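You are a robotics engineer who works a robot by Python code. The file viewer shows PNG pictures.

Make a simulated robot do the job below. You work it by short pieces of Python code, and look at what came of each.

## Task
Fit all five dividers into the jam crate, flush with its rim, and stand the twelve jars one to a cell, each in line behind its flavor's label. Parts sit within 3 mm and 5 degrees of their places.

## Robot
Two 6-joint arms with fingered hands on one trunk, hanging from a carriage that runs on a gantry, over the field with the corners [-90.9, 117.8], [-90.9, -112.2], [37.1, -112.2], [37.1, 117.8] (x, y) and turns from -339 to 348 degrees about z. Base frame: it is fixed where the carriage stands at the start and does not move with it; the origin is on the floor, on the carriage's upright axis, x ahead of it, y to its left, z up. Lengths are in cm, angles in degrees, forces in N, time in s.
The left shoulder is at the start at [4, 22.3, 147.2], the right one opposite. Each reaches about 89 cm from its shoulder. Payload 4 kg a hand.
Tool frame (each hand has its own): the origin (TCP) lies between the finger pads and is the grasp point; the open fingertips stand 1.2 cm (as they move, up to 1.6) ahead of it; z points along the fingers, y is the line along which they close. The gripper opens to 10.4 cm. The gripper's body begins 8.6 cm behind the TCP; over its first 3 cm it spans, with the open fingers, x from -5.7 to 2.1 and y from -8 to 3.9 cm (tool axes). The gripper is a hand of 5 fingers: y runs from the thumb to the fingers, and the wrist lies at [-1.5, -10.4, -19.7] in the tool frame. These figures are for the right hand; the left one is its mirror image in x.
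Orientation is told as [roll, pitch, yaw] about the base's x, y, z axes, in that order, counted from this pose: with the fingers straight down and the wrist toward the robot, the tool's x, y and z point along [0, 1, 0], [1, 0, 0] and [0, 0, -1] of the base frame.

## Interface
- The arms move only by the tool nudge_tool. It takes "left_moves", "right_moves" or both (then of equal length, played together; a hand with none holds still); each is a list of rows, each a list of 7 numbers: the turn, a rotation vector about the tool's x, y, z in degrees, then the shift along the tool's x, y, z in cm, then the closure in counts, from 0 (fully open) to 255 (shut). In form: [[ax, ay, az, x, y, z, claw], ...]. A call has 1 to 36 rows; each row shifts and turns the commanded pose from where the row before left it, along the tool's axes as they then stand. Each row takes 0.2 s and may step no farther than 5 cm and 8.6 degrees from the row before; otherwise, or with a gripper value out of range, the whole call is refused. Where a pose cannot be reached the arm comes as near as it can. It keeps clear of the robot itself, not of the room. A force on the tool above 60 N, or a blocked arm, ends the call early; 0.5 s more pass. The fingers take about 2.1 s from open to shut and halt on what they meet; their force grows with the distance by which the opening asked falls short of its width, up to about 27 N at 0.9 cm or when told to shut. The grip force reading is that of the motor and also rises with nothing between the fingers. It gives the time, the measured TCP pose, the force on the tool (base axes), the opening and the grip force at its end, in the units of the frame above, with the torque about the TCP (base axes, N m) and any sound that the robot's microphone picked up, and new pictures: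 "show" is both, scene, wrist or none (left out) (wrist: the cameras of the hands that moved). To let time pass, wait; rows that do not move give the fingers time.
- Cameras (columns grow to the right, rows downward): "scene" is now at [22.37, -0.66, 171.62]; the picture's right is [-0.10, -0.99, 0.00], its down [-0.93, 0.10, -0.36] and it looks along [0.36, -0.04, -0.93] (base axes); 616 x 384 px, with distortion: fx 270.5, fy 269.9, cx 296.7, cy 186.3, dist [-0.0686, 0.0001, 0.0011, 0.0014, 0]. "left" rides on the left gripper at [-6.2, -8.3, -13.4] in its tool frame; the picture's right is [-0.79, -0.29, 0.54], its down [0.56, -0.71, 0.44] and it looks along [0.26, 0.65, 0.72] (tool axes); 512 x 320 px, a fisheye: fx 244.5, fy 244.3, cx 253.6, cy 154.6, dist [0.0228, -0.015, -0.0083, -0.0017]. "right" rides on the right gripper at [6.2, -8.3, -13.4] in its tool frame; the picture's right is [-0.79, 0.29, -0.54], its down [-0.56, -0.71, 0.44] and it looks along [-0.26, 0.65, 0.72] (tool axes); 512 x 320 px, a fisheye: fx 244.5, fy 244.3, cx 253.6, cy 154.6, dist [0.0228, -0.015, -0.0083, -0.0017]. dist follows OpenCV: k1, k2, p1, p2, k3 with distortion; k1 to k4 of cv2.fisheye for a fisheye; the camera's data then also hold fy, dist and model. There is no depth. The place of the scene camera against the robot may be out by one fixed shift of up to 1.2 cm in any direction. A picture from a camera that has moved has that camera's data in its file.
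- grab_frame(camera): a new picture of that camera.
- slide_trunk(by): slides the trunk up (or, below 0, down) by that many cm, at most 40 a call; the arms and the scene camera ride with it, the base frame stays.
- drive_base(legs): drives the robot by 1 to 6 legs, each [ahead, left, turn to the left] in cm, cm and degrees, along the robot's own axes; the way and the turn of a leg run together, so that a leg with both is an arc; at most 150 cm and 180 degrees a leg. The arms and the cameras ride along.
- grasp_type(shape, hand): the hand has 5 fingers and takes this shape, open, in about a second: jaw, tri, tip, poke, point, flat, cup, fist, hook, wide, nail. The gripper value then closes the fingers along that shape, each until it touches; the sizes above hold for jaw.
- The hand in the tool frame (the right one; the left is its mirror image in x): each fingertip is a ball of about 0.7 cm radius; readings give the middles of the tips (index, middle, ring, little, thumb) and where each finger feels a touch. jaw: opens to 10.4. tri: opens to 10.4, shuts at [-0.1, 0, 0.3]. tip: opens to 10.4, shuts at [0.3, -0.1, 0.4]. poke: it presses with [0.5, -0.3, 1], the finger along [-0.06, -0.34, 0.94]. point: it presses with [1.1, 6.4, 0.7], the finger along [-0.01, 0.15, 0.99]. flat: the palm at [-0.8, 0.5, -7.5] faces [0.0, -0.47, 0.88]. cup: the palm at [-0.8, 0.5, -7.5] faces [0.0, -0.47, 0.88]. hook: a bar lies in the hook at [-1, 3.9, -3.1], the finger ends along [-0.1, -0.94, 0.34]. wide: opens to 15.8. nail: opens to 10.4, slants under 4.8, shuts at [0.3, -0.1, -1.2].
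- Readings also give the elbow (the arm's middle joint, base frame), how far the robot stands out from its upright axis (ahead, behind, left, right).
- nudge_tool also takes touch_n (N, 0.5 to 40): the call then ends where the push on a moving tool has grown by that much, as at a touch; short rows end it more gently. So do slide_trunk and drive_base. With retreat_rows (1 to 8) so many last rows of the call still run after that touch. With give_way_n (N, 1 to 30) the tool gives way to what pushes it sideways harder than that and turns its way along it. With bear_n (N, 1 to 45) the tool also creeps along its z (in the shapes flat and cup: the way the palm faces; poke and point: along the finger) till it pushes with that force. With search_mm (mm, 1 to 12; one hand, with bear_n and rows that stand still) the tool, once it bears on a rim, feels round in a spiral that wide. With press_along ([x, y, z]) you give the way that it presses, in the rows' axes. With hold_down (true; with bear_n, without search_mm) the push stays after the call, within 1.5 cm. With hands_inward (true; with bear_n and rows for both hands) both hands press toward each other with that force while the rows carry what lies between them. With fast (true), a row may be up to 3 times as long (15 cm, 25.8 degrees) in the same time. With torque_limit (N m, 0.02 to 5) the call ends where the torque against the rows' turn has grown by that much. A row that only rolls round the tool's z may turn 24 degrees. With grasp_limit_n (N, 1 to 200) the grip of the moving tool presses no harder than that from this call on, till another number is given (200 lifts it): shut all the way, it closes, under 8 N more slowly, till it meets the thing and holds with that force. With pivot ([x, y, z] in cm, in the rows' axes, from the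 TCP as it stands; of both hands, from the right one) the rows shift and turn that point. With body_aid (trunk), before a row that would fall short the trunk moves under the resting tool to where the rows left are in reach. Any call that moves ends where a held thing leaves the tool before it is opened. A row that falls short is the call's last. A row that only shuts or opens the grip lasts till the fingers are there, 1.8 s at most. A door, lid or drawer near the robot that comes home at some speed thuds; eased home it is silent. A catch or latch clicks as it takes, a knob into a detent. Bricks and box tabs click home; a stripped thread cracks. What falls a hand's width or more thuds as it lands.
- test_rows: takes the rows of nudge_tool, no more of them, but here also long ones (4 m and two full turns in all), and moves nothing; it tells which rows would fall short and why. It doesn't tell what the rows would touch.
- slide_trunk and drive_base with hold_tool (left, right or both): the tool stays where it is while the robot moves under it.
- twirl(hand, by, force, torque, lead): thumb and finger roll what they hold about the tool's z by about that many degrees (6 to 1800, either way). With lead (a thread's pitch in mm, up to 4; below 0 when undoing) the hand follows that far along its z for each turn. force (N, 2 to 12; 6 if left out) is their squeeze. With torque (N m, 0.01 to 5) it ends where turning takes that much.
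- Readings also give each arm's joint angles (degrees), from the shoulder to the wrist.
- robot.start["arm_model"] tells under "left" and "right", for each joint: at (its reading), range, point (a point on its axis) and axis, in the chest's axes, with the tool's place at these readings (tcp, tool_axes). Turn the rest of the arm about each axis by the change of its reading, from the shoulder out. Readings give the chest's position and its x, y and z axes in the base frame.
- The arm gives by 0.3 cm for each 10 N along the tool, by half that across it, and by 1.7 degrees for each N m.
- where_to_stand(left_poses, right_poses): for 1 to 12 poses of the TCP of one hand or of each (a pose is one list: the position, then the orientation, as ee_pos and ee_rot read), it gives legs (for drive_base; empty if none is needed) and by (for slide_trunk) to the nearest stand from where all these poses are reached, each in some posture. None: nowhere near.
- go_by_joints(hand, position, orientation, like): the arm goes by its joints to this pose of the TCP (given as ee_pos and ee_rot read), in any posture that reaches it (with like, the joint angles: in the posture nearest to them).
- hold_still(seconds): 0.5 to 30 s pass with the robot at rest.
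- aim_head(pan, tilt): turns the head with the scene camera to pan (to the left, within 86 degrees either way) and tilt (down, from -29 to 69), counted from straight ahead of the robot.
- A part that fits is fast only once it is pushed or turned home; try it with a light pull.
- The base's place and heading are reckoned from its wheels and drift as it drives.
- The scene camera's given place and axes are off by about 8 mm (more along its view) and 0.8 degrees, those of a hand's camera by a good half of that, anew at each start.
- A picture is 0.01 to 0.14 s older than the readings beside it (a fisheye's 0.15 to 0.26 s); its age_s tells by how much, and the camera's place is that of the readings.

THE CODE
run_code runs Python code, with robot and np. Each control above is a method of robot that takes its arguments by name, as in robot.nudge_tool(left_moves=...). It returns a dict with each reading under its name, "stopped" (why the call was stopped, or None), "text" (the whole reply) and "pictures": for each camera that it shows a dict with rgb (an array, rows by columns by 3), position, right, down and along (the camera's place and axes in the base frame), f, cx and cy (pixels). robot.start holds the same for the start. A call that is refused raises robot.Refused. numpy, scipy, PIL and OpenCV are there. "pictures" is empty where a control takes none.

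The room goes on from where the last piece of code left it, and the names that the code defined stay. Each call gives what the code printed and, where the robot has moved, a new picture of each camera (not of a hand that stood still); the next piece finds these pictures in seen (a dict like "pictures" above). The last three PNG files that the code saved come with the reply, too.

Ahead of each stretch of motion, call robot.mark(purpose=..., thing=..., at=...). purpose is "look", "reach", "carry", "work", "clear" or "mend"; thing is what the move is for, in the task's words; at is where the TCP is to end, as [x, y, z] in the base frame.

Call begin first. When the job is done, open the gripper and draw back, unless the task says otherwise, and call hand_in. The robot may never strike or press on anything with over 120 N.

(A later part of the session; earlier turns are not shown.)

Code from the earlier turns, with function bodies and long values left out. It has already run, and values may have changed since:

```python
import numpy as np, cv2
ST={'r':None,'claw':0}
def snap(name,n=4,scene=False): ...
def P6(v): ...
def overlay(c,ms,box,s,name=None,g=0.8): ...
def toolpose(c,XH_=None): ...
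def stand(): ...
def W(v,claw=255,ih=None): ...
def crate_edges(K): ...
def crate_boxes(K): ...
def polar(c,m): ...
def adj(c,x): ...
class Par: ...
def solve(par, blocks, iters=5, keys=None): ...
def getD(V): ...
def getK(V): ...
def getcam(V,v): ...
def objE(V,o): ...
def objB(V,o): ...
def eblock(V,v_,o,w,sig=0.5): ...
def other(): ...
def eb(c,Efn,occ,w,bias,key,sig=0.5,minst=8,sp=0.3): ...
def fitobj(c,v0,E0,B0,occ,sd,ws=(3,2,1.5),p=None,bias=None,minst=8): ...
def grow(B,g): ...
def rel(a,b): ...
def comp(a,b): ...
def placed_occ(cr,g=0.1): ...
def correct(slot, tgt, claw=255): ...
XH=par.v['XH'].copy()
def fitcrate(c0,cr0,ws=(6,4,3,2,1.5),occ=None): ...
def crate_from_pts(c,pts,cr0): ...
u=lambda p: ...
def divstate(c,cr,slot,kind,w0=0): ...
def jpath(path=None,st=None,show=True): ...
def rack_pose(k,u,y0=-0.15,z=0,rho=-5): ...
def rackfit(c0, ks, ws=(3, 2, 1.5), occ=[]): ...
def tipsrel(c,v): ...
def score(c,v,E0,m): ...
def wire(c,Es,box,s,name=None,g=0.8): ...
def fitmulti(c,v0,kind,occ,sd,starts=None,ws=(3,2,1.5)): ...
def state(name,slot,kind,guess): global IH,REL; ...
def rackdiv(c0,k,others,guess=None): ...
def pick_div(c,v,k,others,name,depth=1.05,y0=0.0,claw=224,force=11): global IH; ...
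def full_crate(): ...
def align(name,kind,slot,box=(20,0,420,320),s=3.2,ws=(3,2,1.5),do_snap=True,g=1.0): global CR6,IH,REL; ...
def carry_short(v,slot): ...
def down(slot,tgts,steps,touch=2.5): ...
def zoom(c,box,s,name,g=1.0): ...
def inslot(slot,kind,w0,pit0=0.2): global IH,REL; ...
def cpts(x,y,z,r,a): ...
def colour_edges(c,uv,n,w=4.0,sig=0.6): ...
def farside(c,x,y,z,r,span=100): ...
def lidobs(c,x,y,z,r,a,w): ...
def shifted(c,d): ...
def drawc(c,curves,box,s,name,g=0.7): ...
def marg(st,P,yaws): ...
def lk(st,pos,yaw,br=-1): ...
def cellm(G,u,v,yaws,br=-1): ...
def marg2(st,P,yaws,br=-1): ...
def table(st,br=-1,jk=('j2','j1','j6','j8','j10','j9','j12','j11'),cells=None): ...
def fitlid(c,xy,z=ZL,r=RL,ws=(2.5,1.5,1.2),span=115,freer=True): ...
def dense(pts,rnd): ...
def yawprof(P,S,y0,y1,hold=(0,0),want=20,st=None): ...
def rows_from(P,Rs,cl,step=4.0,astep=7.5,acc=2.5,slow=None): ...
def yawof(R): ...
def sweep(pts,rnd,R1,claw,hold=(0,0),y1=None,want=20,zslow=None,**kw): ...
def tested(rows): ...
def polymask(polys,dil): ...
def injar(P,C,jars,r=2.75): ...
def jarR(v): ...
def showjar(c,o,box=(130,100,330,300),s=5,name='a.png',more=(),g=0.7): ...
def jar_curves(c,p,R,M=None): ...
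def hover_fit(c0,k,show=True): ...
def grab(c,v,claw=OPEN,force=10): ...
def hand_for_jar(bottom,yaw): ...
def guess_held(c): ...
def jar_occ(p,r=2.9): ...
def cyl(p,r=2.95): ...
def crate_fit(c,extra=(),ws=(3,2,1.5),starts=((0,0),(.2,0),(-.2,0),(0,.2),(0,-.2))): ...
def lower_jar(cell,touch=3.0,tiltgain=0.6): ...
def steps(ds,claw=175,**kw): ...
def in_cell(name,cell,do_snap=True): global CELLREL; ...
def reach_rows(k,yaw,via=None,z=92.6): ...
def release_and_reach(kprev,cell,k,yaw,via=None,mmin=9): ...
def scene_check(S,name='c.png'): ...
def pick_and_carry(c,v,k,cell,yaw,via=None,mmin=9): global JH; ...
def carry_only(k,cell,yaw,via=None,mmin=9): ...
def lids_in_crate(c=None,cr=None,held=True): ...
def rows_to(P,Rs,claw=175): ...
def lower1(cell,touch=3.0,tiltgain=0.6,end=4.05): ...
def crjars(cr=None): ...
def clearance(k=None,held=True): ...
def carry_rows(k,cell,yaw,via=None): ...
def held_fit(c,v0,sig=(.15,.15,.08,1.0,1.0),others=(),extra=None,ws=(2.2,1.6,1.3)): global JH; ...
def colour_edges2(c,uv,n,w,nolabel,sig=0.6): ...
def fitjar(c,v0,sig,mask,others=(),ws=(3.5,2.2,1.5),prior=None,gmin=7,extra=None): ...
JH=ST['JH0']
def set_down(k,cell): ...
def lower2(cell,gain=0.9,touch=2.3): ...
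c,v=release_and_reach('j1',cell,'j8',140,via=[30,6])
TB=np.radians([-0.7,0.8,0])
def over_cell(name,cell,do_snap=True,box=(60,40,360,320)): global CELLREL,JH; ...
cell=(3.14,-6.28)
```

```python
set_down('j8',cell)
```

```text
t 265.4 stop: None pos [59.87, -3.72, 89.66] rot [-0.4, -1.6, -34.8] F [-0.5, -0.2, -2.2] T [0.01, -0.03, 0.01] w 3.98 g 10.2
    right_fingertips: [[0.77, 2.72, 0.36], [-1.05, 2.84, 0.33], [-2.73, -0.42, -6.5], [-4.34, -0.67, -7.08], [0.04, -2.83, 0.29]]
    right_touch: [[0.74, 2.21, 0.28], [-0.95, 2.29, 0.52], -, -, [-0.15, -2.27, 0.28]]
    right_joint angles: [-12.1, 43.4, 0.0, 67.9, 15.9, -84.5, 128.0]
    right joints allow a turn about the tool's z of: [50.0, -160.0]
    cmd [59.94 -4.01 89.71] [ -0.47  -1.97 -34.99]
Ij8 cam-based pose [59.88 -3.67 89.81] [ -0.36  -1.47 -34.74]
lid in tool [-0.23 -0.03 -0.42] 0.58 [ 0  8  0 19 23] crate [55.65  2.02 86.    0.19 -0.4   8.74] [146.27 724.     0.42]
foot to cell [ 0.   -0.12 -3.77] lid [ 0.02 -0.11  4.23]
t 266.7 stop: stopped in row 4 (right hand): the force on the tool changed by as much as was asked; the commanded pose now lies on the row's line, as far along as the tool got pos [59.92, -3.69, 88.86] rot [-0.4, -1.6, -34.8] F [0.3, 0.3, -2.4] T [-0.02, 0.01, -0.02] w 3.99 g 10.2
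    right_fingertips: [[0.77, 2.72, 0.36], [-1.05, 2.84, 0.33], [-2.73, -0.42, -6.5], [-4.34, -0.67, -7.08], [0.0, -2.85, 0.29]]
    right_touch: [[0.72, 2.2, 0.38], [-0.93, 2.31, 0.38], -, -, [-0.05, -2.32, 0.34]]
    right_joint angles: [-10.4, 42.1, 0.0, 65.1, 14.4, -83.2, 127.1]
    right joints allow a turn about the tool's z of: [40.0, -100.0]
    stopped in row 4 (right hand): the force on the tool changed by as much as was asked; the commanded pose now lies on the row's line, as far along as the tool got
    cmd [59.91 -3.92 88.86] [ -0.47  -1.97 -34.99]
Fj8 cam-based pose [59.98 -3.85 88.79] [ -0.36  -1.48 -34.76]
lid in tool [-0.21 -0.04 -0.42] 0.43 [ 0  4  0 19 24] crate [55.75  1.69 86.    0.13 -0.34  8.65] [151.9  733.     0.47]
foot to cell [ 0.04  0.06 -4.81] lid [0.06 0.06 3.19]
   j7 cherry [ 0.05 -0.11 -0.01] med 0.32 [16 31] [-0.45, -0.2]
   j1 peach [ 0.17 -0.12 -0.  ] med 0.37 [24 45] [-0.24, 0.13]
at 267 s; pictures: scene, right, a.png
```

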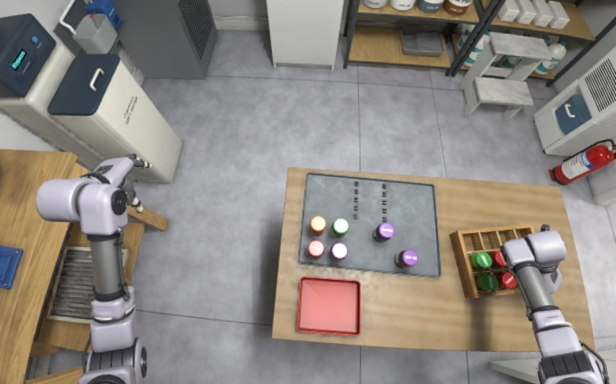

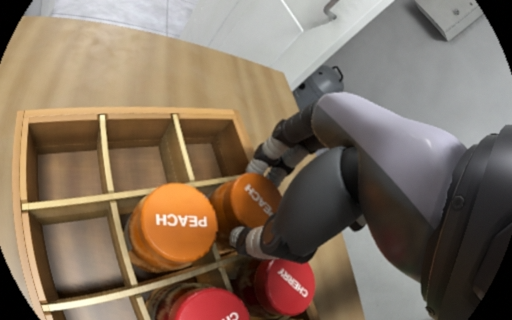

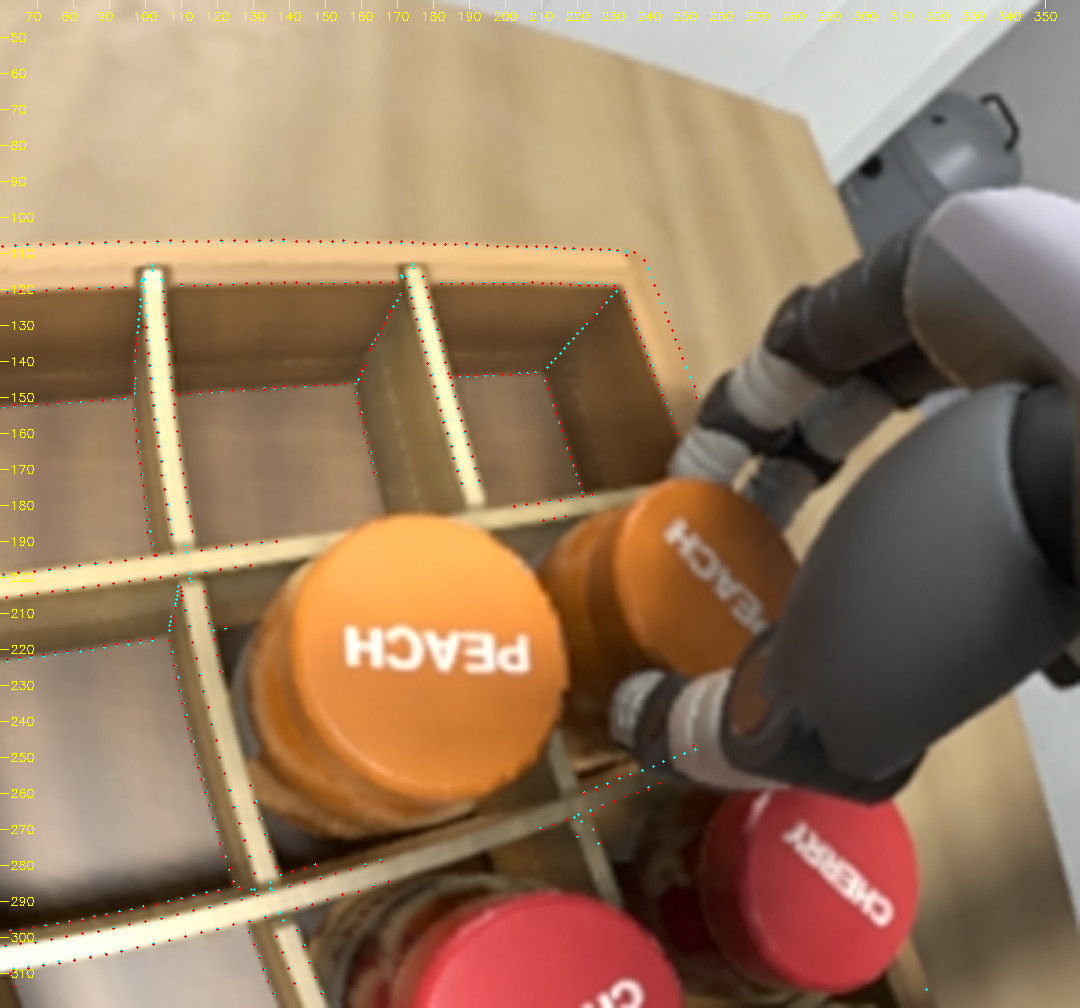

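```python
c,v=release_and_reach('j8',cell,'j4',55,via=[42,1.5])
scene_check(SHj4)
```

```text
16 rows; margins [30, 29, 28, 27, 27, 28, 31, 33, 35, 38, 38, 35, 28, 22, 20, 20] max dq [5. 6. 7. 6. 4. 8.]
every row is in reach
right fingertips at the last pose, as now bent (base frame): [[24.5, 2.7, 90.2], [26.1, 1.8, 90.2], [25.6, -2.0, 97.0], [26.7, -3.2, 97.6], [22.0, -2.3, 90.2]]
t 268.4 stop: None pos [59.92, -3.69, 88.86] rot [-0.4, -1.6, -34.8] F [-0.8, 0.0, 0.1] T [0.0, 0.01, -0.01] w 5.12 g 0.1
    right_mean force: [-0.02, 0.04, -0.16]
    right_fingertips: [[0.85, 3.35, 0.39], [-1.0, 3.34, 0.44], [-2.61, -0.7, -5.6], [-4.21, -0.9, -6.17], [-0.02, -3.45, 0.22]]
    right_joint angles: [-10.4, 42.1, 0.0, 65.1, 14.4, -83.2, 127.1]
    right joints allow a turn about the tool's z of: [40.0, -100.0]
    cmd [59.91 -3.92 88.86] [ -0.47  -1.97 -34.99]
t 272.2 stop: None pos [23.73, 0.15, 90.65] rot [0.3, -1.3, 55.0] F [0.1, 0.2, -0.8] T [0.0, -0.02, 0.01] w 5.98 g 0.0
    right_fingertips: [[0.96, 3.69, 0.38], [-0.96, 3.66, 0.39], [-2.6, -0.68, -5.44], [-4.21, -0.9, -6.17], [0.03, -3.83, 0.35]]
    right_joint angles: [-27.7, 2.0, 0.0, 107.4, -30.8, -55.4, 59.1]
    right joints allow a turn about the tool's z of: [100.0, -180.0]
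    cmd [23.66 -0.1  90.6 ] [ 0. -1. 55.]
Hj4 cam-based pose [23.93  0.13 90.77] [ 0.37 -1.33 54.92]
j4 [23.75  0.08 88.6   0.    0.04] med 0.37 [ 5 19 22 12 34] [-1.18, -0.17, 0.5, -1.26, 0.06] lid in tool [ 0.1  -0.2   2.16]
crate [55.84  1.61 86.11  0.    0.    8.49] [ 41.09 321.     0.3 ]
j3 mint [0.14 0.24] [2.36 0.17]
j6 mint [0.13 0.02] [2.35 0.15]
j2 cherry [-0.03  0.15] [2.34 0.24]
j7 cherry [ 0.1  -0.01] [2.34 0.22]
j1 peach [ 0.14 -0.13] [2.35 0.2 ]
j8 peach [0.09 0.1 ] [2.35 0.1 ]
at 272 s; pictures: scene, right, a.png, c.png
```

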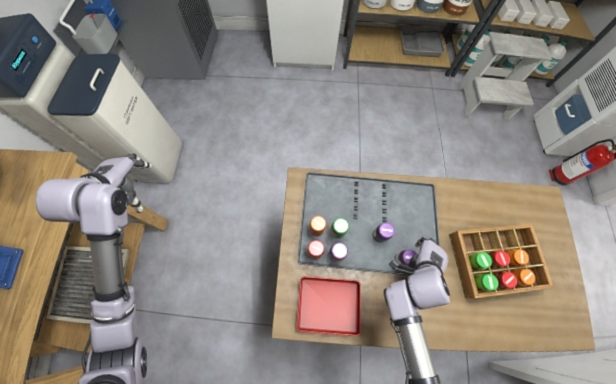

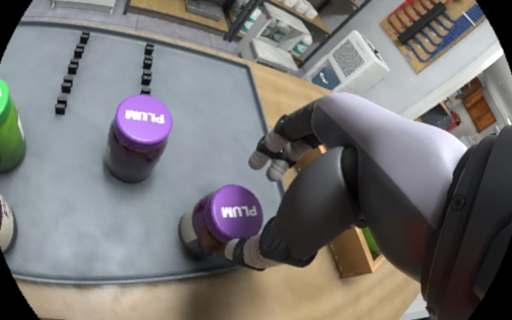

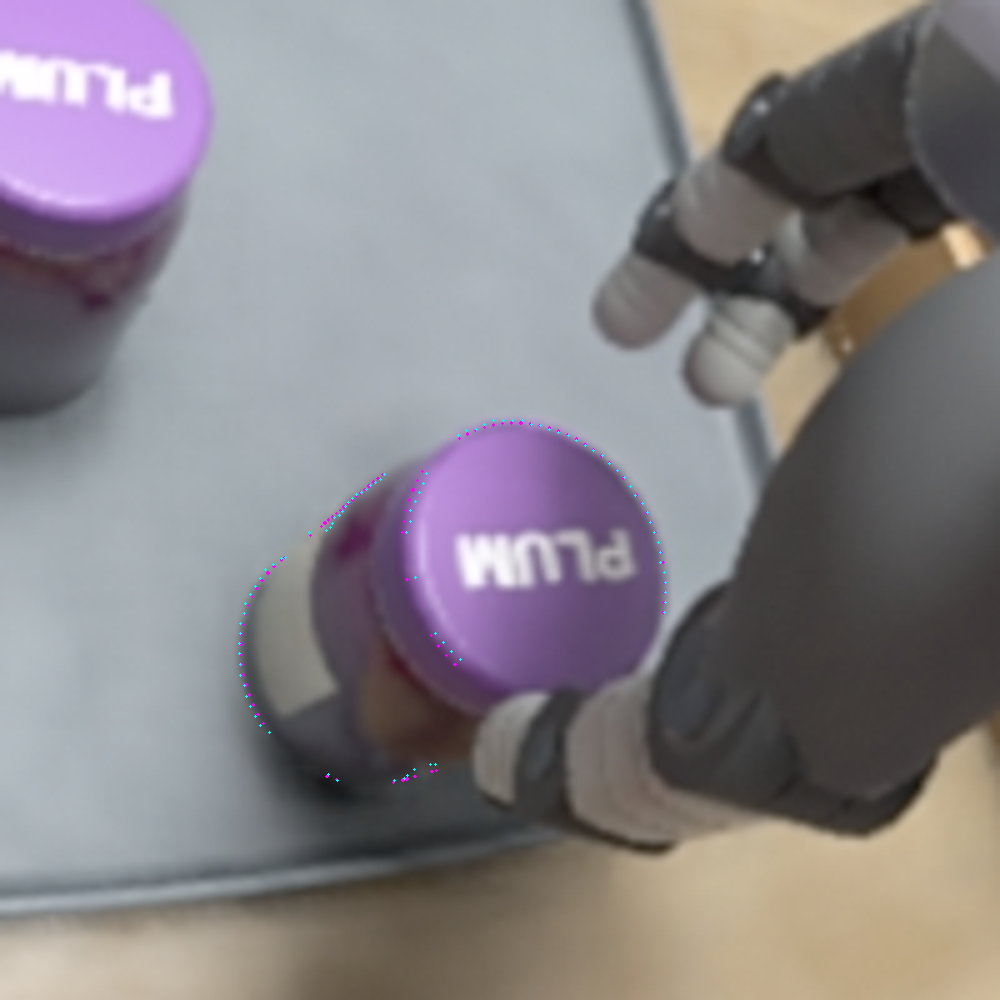

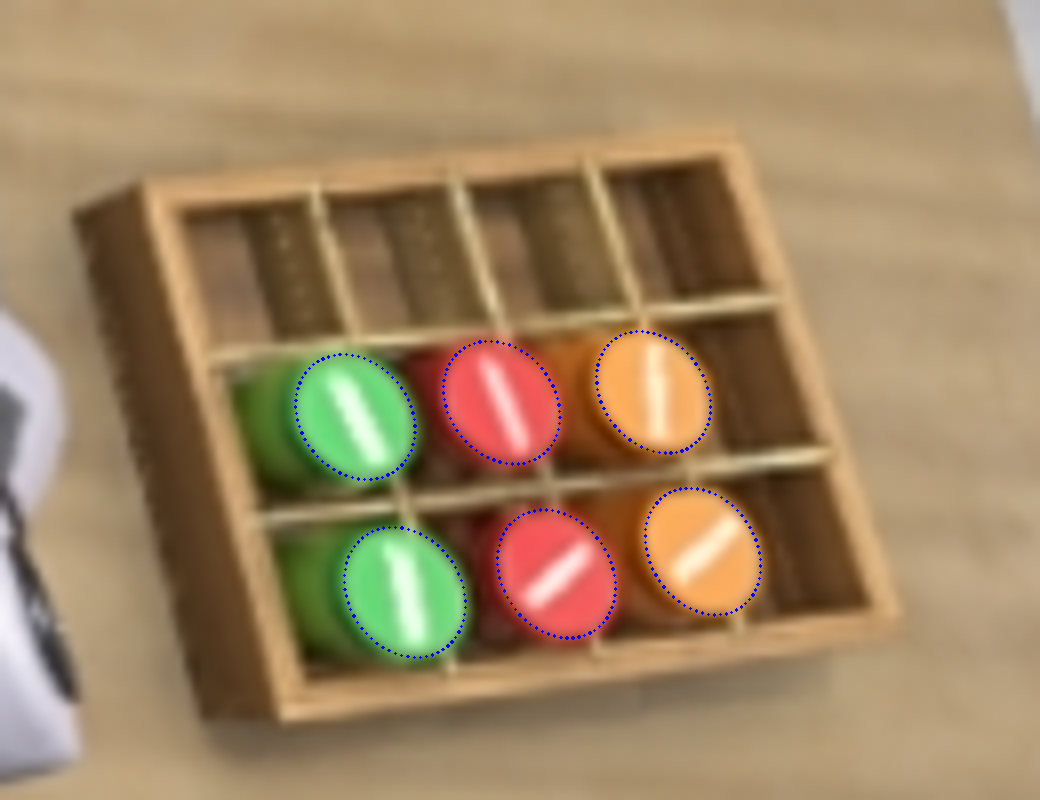

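```python
cell=(9.42,0)
pick_and_carry(c,v,'j4',cell,-21,via=[44,3.5]); lids_in_crate()
```

```text
4 [-0.25 -0.05 -2.45]
t 273.5 stop: None pos [23.45, 0.03, 88.11] rot [0.3, -1.3, 55.0] F [0.3, 0.6, -0.1] T [-0.01, -0.02, -0.03] w 5.98 g 0.0
    right_fingertips: [[0.96, 3.69, 0.38], [-0.96, 3.66, 0.39], [-2.6, -0.68, -5.44], [-4.21, -0.9, -6.17], [0.03, -3.83, 0.35]]
    right_joint angles: [-26.7, 1.4, 0.0, 101.8, -33.0, -51.4, 62.0]
    right joints allow a turn about the tool's z of: [110.0, -180.0]
    cmd [23.41 -0.16 88.15] [ 0. -1. 55.]
t 275.0 stop: None pos [23.46, 0.02, 88.09] rot [0.3, -1.3, 55.0] F [-0.5, 0.0, 0.8] T [0.0, -0.01, 0.0] w 3.98 g 10.1
    right_mean force: [0.07, 0.25, 0.16]
    right_fingertips: [[0.8, 2.65, 0.4], [-0.99, 2.73, 0.39], [-2.56, -0.69, -6.26], [-4.21, -0.89, -6.67], [0.05, -2.9, 0.36]]
    right_touch: [[0.58, 2.25, 0.34], [-0.77, 2.21, 0.39], -, -, [-0.05, -2.39, 0.28]]
    right_joint angles: [-26.7, 1.5, 0.0, 101.7, -33.0, -51.4, 62.1]
    right joints allow a turn about the tool's z of: [110.0, -180.0]
    cmd [23.41 -0.16 88.15] [ 0. -1. 55.]
Gj4 cam-based pose [23.51 -0.03 88.09] [ 0.42 -1.33 54.96]
held [23.6  -0.12 88.58  0.07  0.15] sd [0.07 0.05 0.1  0.23 0.22] med 0.49 [ 3 26 11 20 15] [-1.53, 0.02, 0.49, -0.06, 1.25] | in tool [-0.12 -0.01 -0.49] axis [0.3 1.4] bottom [-0.16 -0.2   7.51]
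20 rows; margins [19, 19, 19, 18, 21, 22, 24, 26, 27, 26, 26, 26, 22, 21, 19, 20, 22, 24, 27, 28] max dq [ 4.  8.  7.  7.  6. 10.]
least clearance to other jars 0.92
every row is in reach
right fingertips at the last pose, as now bent (base frame): [[67.7, 3.1, 93.9], [67.2, 1.4, 93.9], [63.3, 1.1, 100.4], [62.5, -0.3, 100.9], [62.3, 4.3, 93.9]]
t 279.6 stop: None pos [65.07, 3.23, 94.39] rot [0.7, -0.9, -20.8] F [0.2, 0.6, -1.3] T [0.03, -0.01, 0.01] w 3.82 g 10.1
    right_fingertips: [[0.8, 2.65, 0.4], [-0.99, 2.73, 0.39], [-2.72, -0.42, -6.52], [-4.34, -0.78, -7.14], [0.05, -2.9, 0.36]]
    right_touch: [[0.55, 2.24, 0.32], [-0.73, 2.18, 0.36], -, -, [0.01, -2.41, 0.25]]
    right_joint angles: [-2.6, 47.4, 0.0, 59.2, 13.7, -76.0, 110.2]
    right joints allow a turn about the tool's z of: [30.0, -80.0]
    cmd [65.08  3.23 94.32] [  0.26  -1.36 -21.01]
Oj4 cam-based pose [64.98  3.28 94.29] [  0.73  -1.02 -20.92]
held [64.83  3.22 94.71  1.2   0.26] sd [0.05 0.04 0.06 0.3  0.38] med 0.42 [ 8 24 27 18 25] [0.6, -0.03, -0.18, -0.4, -0.14] | in tool [-0.1  -0.12 -0.42] axis [-0.3  1.7] bottom [-0.06 -0.35  7.58]
crate [55.66  1.82 86.04  0.27 -0.23  8.57] [ 46.37 348.     0.31]
foot to cell [-0.13  0.08  0.63] lid [-0.12  0.06  8.63] axis used [0.3 1.1]
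   j1 peach [ 0.12 -0.14 -0.01] med 0.25 [29 41] [-0.24, -0.18]
   j8 peach [ 0.1  0.1 -0. ] med 0.19 [23 29] [-0.05, -0.12]
at 280 s; pictures: scene, right, a.png, b.png
```

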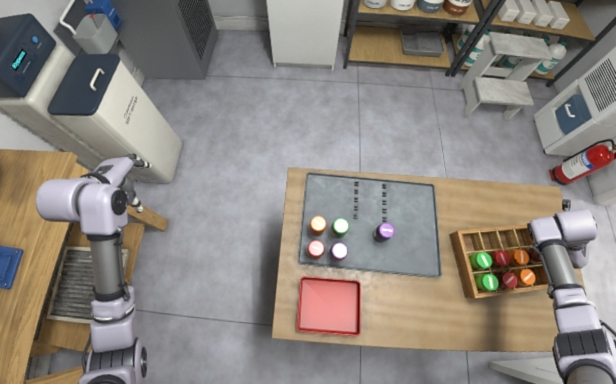

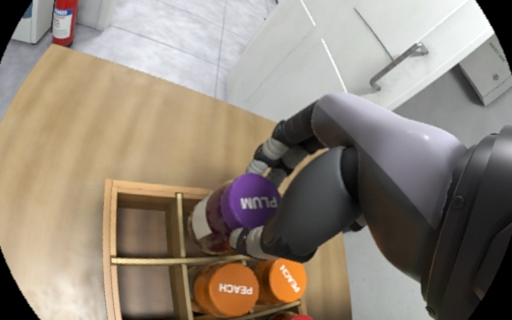

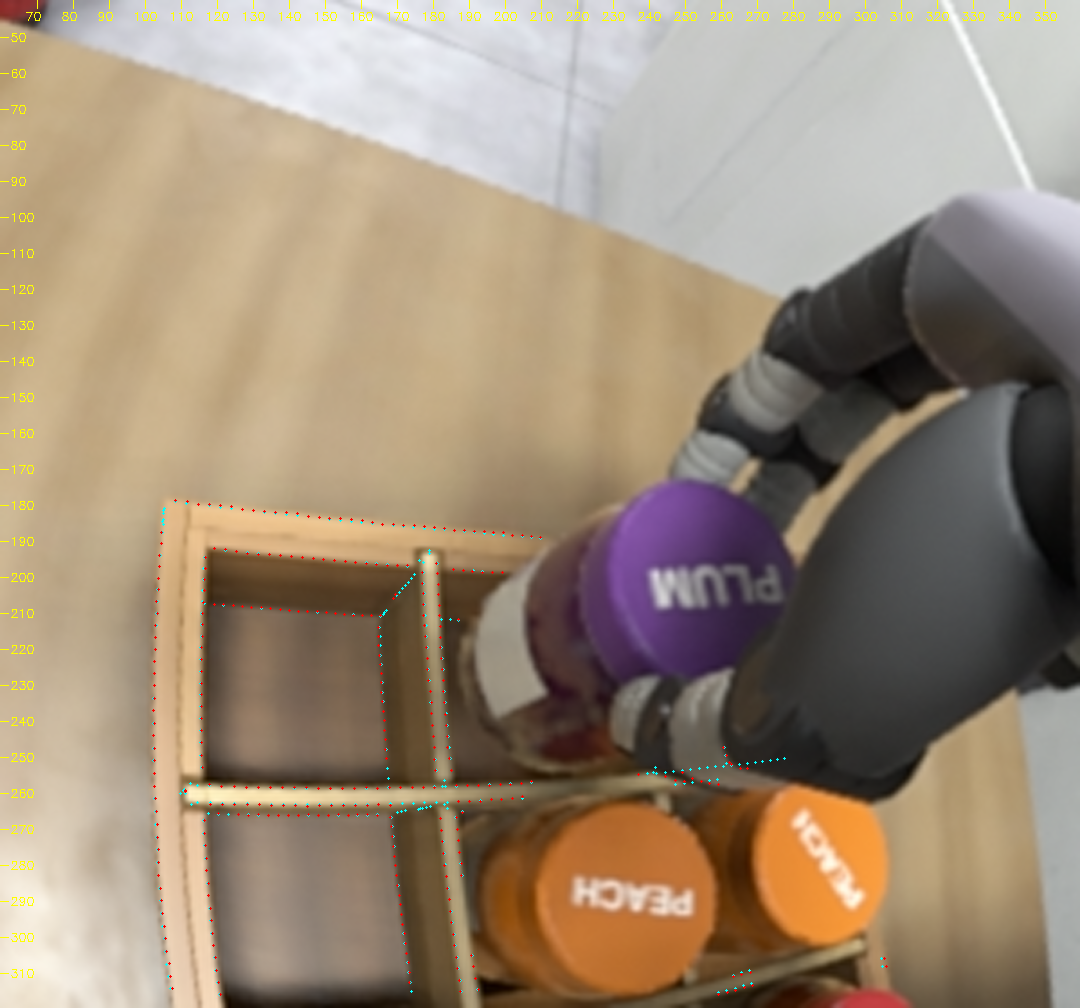

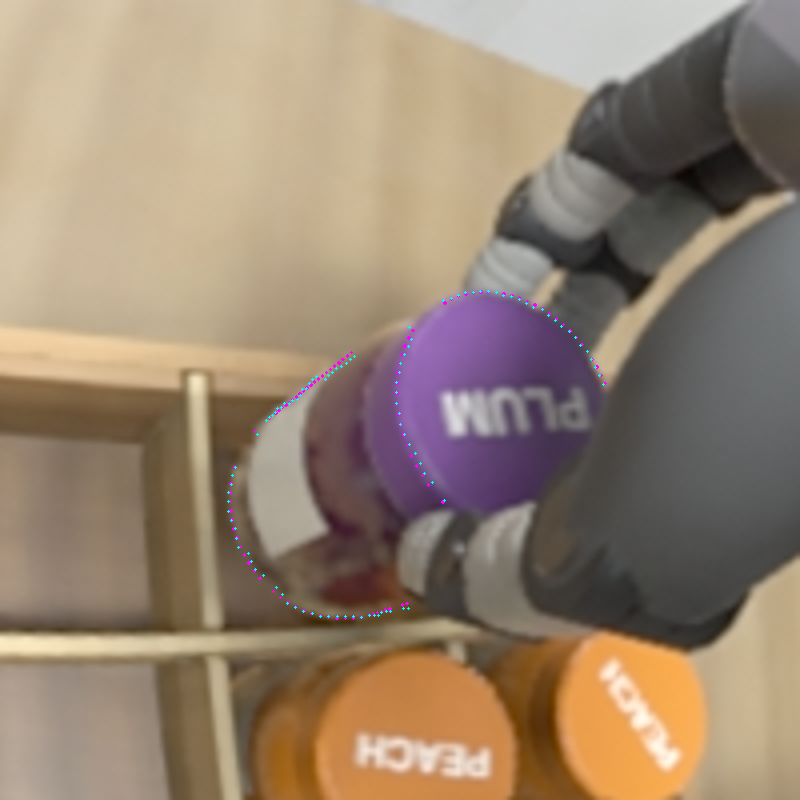

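```python
pc,Rc=ST['cmd']; t=tested(rows_to([pc-[0,0,z] for z in(1.5,3,4.5,6)],[Rc]*4)); assert 'every row is in reach' in t
set_down('j4',cell)
```

```text
every row is in reach
right fingertips at the last pose, as now bent (base frame): [[67.7, 3.2, 87.9], [67.2, 1.4, 87.9], [63.4, 1.0, 94.7], [62.6, -0.5, 95.3], [62.3, 4.4, 87.9]]
t 282.2 stop: None pos [64.85, 3.19, 89.46] rot [0.7, -0.9, -20.7] F [-0.1, 0.6, -2.9] T [0.01, -0.02, -0.03] w 3.8 g 10.0
    right_fingertips: [[0.9, 2.68, 0.39], [-0.97, 2.69, 0.41], [-2.71, -0.4, -6.62], [-4.34, -0.78, -7.14], [0.05, -2.9, 0.36]]
    right_touch: [[0.59, 2.22, 0.39], [-0.76, 2.25, 0.56], -, -, [0.01, -2.4, 0.36]]
    right_joint angles: [6.2, 41.2, 0.0, 42.8, 5.8, -66.2, 107.4]
    right joints allow a turn about the tool's z of: [10.0, -70.0]
    cmd [65.21  3.18 89.64] [  0.23  -1.46 -21.  ]
Ij4 cam-based pose [65.11  3.13 89.49] [  0.77  -1.01 -20.79]
lid in tool [-0.14 -0.1  -0.42] 0.47 [ 0  6  0 15 17] crate [55.72  1.66 85.79  0.43 -0.36  8.78] [ 44.05 326.     0.37]
foot to cell [-0.09 -0.02 -3.95] lid [-0.05 -0.03  4.05]
t 283.5 stop: stopped in row 4 (right hand): the force on the tool changed by as much as was asked; the commanded pose now lies on the row's line, as far along as the tool got pos [64.97, 3.26, 88.85] rot [0.6, -1.0, -20.9] F [0.4, -0.3, -0.6] T [0.01, 0.0, 0.02] w 3.84 g 10.2
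    right_fingertips: [[0.76, 2.63, 0.4], [-0.97, 2.69, 0.41], [-2.71, -0.4, -6.62], [-4.34, -0.78, -7.14], [0.05, -2.9, 0.36]]
    right_touch: [[0.6, 2.21, 0.4], [-0.8, 2.22, 0.46], -, -, [-0.06, -2.35, 0.32]]
    right_joint angles: [8.4, 40.3, 0.0, 39.0, 4.4, -64.2, 106.9]
    right joints allow a turn about the tool's z of: [10.0, -70.0]
    stopped in row 4 (right hand): the force on the tool changed by as much as was asked; the commanded pose now lies on the row's line, as far along as the tool got
    cmd [65.26  3.21 88.85] [  0.23  -1.46 -21.  ]
Fj4 cam-based pose [65.08  3.34 88.92] [  0.81  -1.07 -20.77]
lid in tool [-0.14 -0.07 -0.42] 0.76 [ 0  4  0 17 20] crate [55.67  1.82 85.99  0.4  -0.36  8.77] [ 46.86 322.     0.37]
foot to cell [-0.03  0.01 -4.71] lid [-0.   -0.    3.29]
   j1 peach [ 0.12 -0.16 -0.  ] med 0.15 [23 23] [-0.14, -0.04]
   j8 peach [ 0.03  0.03 -0.  ] med 0.15 [22 40] [0.01, -0.04]
at 284 s; pictures: scene, right, a.png
```

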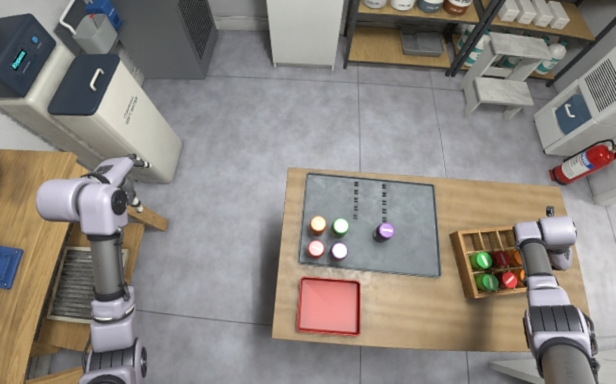

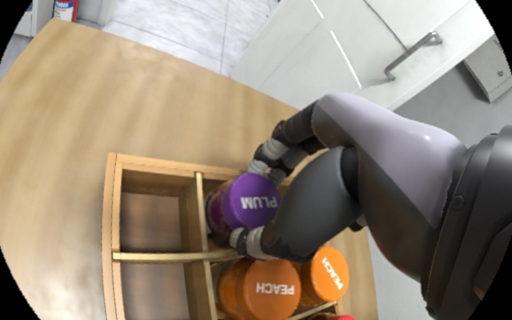

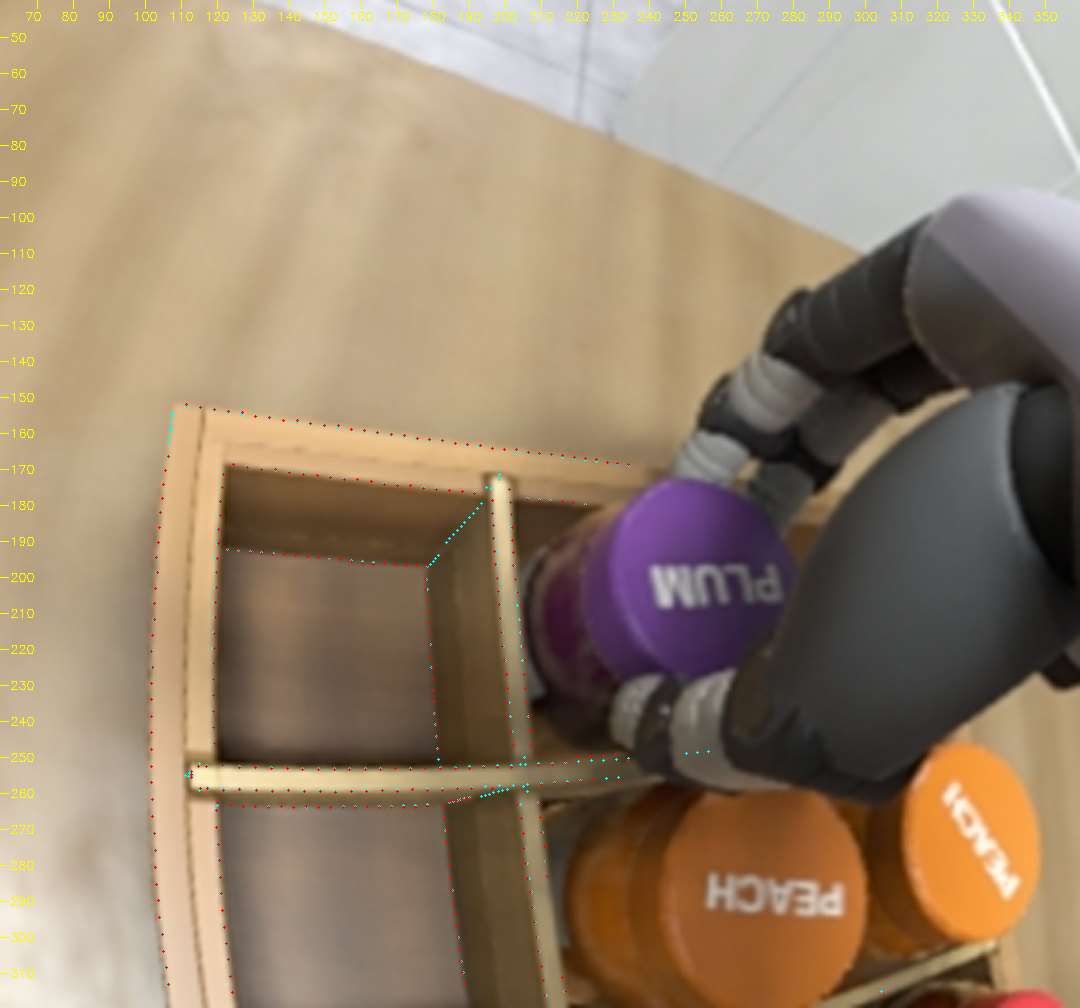

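```python
c,v=release_and_reach('j4',cell,'j5',90,via=[40,7])
scene_check(SHj5)
```

```text
19 rows; margins [21, 31, 30, 31, 32, 35, 38, 41, 45, 45, 43, 41, 40, 36, 32, 26, 21, 19, 20] max dq [ 7.  5. 11.  4.  3. 10.]
every row is in reach
right fingertips at the last pose, as now bent (base frame): [[15.9, 10.6, 90.4], [17.7, 10.7, 90.3], [19.4, 7.5, 97.4], [21.0, 7.1, 97.8], [16.7, 5.1, 90.4]]
t 285.2 stop: None pos [64.99, 3.26, 88.89] rot [0.6, -1.1, -20.9] F [-1.0, 0.8, -0.1] T [-0.02, -0.01, -0.01] w 5.24 g 0.1
    right_mean force: [0.02, 0.09, -0.3]
    right_fingertips: [[0.93, 3.29, 0.45], [-1.04, 3.33, 0.34], [-2.6, -0.63, -5.58], [-4.22, -1.0, -6.19], [-0.02, -3.41, 0.28]]
    right_joint angles: [8.4, 40.4, 0.0, 39.2, 4.5, -64.3, 106.9]
    right joints allow a turn about the tool's z of: [10.0, -70.0]
    cmd [65.26  3.21 88.85] [  0.23  -1.46 -21.  ]
t 289.5 stop: None pos [16.77, 8.12, 90.61] rot [0.1, -1.6, 90.0] F [0.1, -0.2, -0.9] T [0.02, 0.02, 0.01] w 6.01 g 0.0
    right_fingertips: [[0.92, 3.65, 0.37], [-0.97, 3.66, 0.39], [-2.63, -0.71, -5.45], [-4.22, -1.0, -6.19], [0.02, -3.81, 0.24]]
    right_joint angles: [-16.7, 1.7, 0.0, 104.4, -7.1, -50.1, 14.3]
    right joints allow a turn about the tool's z of: [140.0, -140.0]
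    cmd [16.74  7.87 90.6 ] [ 0. -1. 90.]
Hj5 cam-based pose [16.96  8.05 90.7 ] [ 0.09 -1.65 89.91]
j5 [16.69  8.09 88.58 -0.01  0.02] med 0.35 [ 6 26 26 11 39] [-0.95, 0.39, 0.2, -0.86, -0.01] lid in tool [ 0.27 -0.03  2.12]
crate [55.84  1.62 86.11  0.    0.    8.47] [ 33.71 293.     0.28]
j3 mint [0.13 0.2 ] [2.35 0.15]
j6 mint [0.14 0.02] [2.35 0.15]
j2 cherry [-0.03  0.15] [2.34 0.22]
j7 cherry [ 0.09 -0.02] [2.34 0.2 ]
j1 peach [ 0.14 -0.14] [2.35 0.21]
j8 peach [0.1 0.1] [2.35 0.1 ]
j4 plum [-0.08  0.09] [2.29 0.23]
at 290 s; pictures: scene, right, a.png, c.png
```

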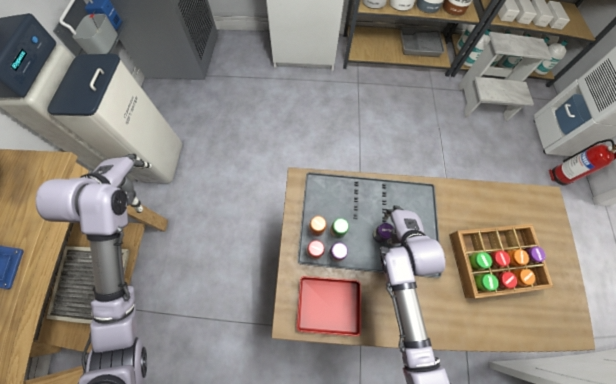

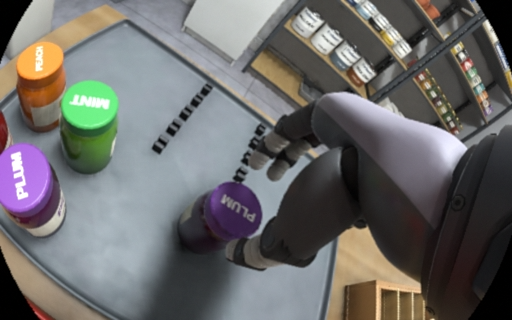

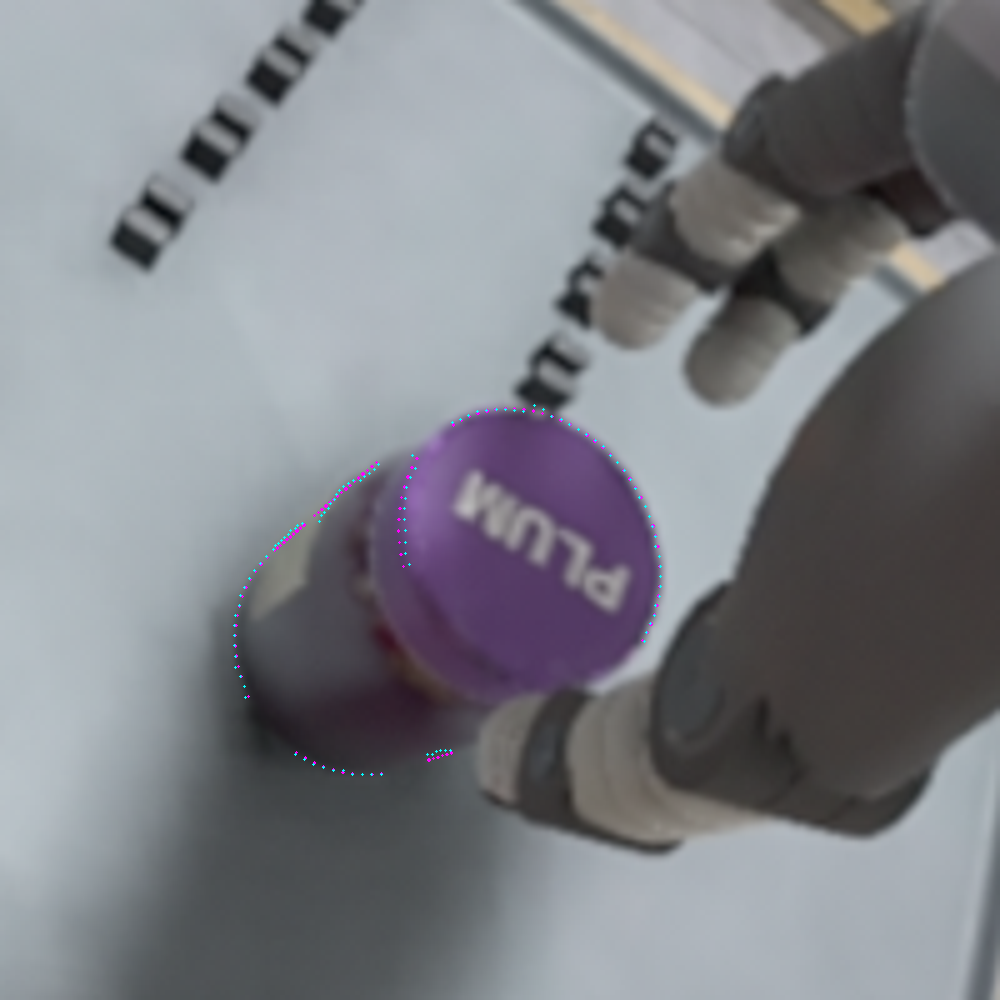

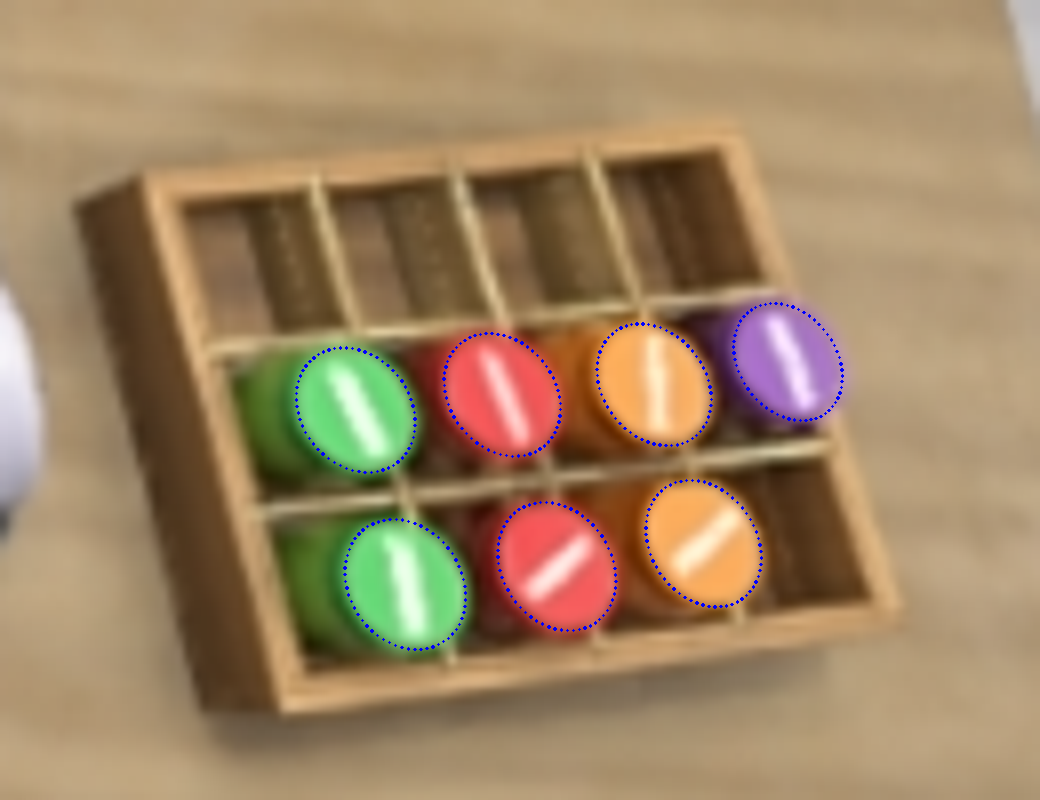

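```python
cell=(9.42,-6.28)
pick_and_carry(c,v,'j5',cell,-33,via=[44,6]); lids_in_crate()
```

```text
4 [-0.34 -0.01 -2.4 ]
t 290.8 stop: None pos [16.51, 8.14, 88.25] rot [0.2, -1.5, 89.9] F [0.1, 0.3, 0.5] T [-0.01, 0.03, 0.0] w 6.01 g 0.0
    right_fingertips: [[0.92, 3.65, 0.37], [-0.97, 3.66, 0.39], [-2.63, -0.71, -5.45], [-4.22, -1.0, -6.19], [0.02, -3.81, 0.24]]
    right_joint angles: [-15.7, 0.8, 0.0, 99.2, -8.3, -45.8, 14.9]
    right joints allow a turn about the tool's z of: [160.0, -150.0]
    cmd [16.41  7.86 88.2 ] [ 0. -1. 90.]
t 292.5 stop: None pos [16.49, 8.12, 88.21] rot [0.2, -1.5, 89.9] F [-0.8, -0.5, 0.1] T [0.0, -0.01, -0.01] w 4.06 g 10.1
    right_mean force: [-0.08, -0.16, 0.07]
    right_fingertips: [[0.85, 2.68, 0.41], [-0.98, 2.71, 0.44], [-2.68, -0.68, -6.24], [-4.18, -0.86, -6.76], [-0.05, -2.9, 0.36]]
    right_touch: [[0.62, 2.18, 0.42], [-1.0, 2.33, 0.36], -, -, [-0.06, -2.41, 0.32]]
    right_joint angles: [-15.7, 0.8, 0.0, 99.2, -8.4, -45.7, 14.9]
    right joints allow a turn about the tool's z of: [160.0, -150.0]
    cmd [16.41  7.86 88.2 ] [ 0. -1. 90.]
Gj5 cam-based pose [16.49  8.01 88.32] [ 0.27 -1.53 89.82]
held [16.67  7.96 88.59 -0.05  0.05] sd [0.03 0.07 0.08 0.24 0.22] med 0.43 [ 5 24 27 15 24] [-0.78, -0.48, 0.36, -0.12, -0.03] | in tool [-0.18 -0.04 -0.27] axis [0.2 1.6] bottom [-0.21 -0.26  7.72]
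26 rows; margins [19, 19, 18, 17, 20, 25, 26, 27, 28, 30, 31, 31, 28, 26, 23, 21, 20, 19, 19, 19, 16, 13, 14, 18, 21, 22] max dq [ 4.  5.  5.  6.  5. 10.]
least clearance to other jars 0.9
every row is in reach
right fingertips at the last pose, as now bent (base frame): [[68.8, -3.7, 94.2], [67.8, -5.2, 94.2], [63.9, -4.8, 100.8], [62.8, -5.9, 101.3], [63.6, -1.3, 94.2]]
t 298.1 stop: None pos [65.85, -2.99, 94.57] rot [0.6, -1.0, -33.1] F [0.1, -0.9, -2.4] T [0.02, 0.01, -0.01] w 3.92 g 9.8
    right_fingertips: [[0.76, 2.58, 0.43], [-0.98, 2.71, 0.44], [-2.7, -0.39, -6.56], [-4.26, -0.7, -6.97], [-0.05, -2.9, 0.36]]
    right_touch: [[0.61, 2.23, 0.41], [-0.89, 2.19, 0.43], -, -, [-0.06, -2.38, 0.36]]
    right_joint angles: [-14.6, 53.1, 0.0, 66.8, 25.3, -80.8, 124.5]
    right joints allow a turn about the tool's z of: [40.0, -80.0]
    cmd [66.09 -2.97 94.54] [  0.22  -1.58 -33.  ]
Oj5 cam-based pose [66.11 -2.98 94.61] [  0.67  -1.11 -33.16]
held [65.87 -3.14 94.86  1.81 -0.83] sd [0.04 0.05 0.06 0.4  0.37] med 0.42 [11 25 26 16 22] [0.3, 0.13, -0.11, -0.46, -0.24] | in tool [-0.26 -0.11 -0.25] axis [-1.3  1.4] bottom [-0.08 -0.31  7.75]
crate [55.85  1.82 86.08 -0.36 -0.23  8.51] [ 82.49 320.     0.41]
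foot to cell [-0.16 -0.02  0.7 ] lid [-0.21 -0.16  8.7 ] axis used [-0.2  1.1]
   j8 peach [ 0.04  0.11 -0.01] med 0.44 [28 45] [-0.34, -0.38]
   j4 plum [ 0.    0.03 -0.01] med 0.5 [28 42] [-0.21, -0.19]
at 298 s; pictures: scene, right, a.png, b.png
```

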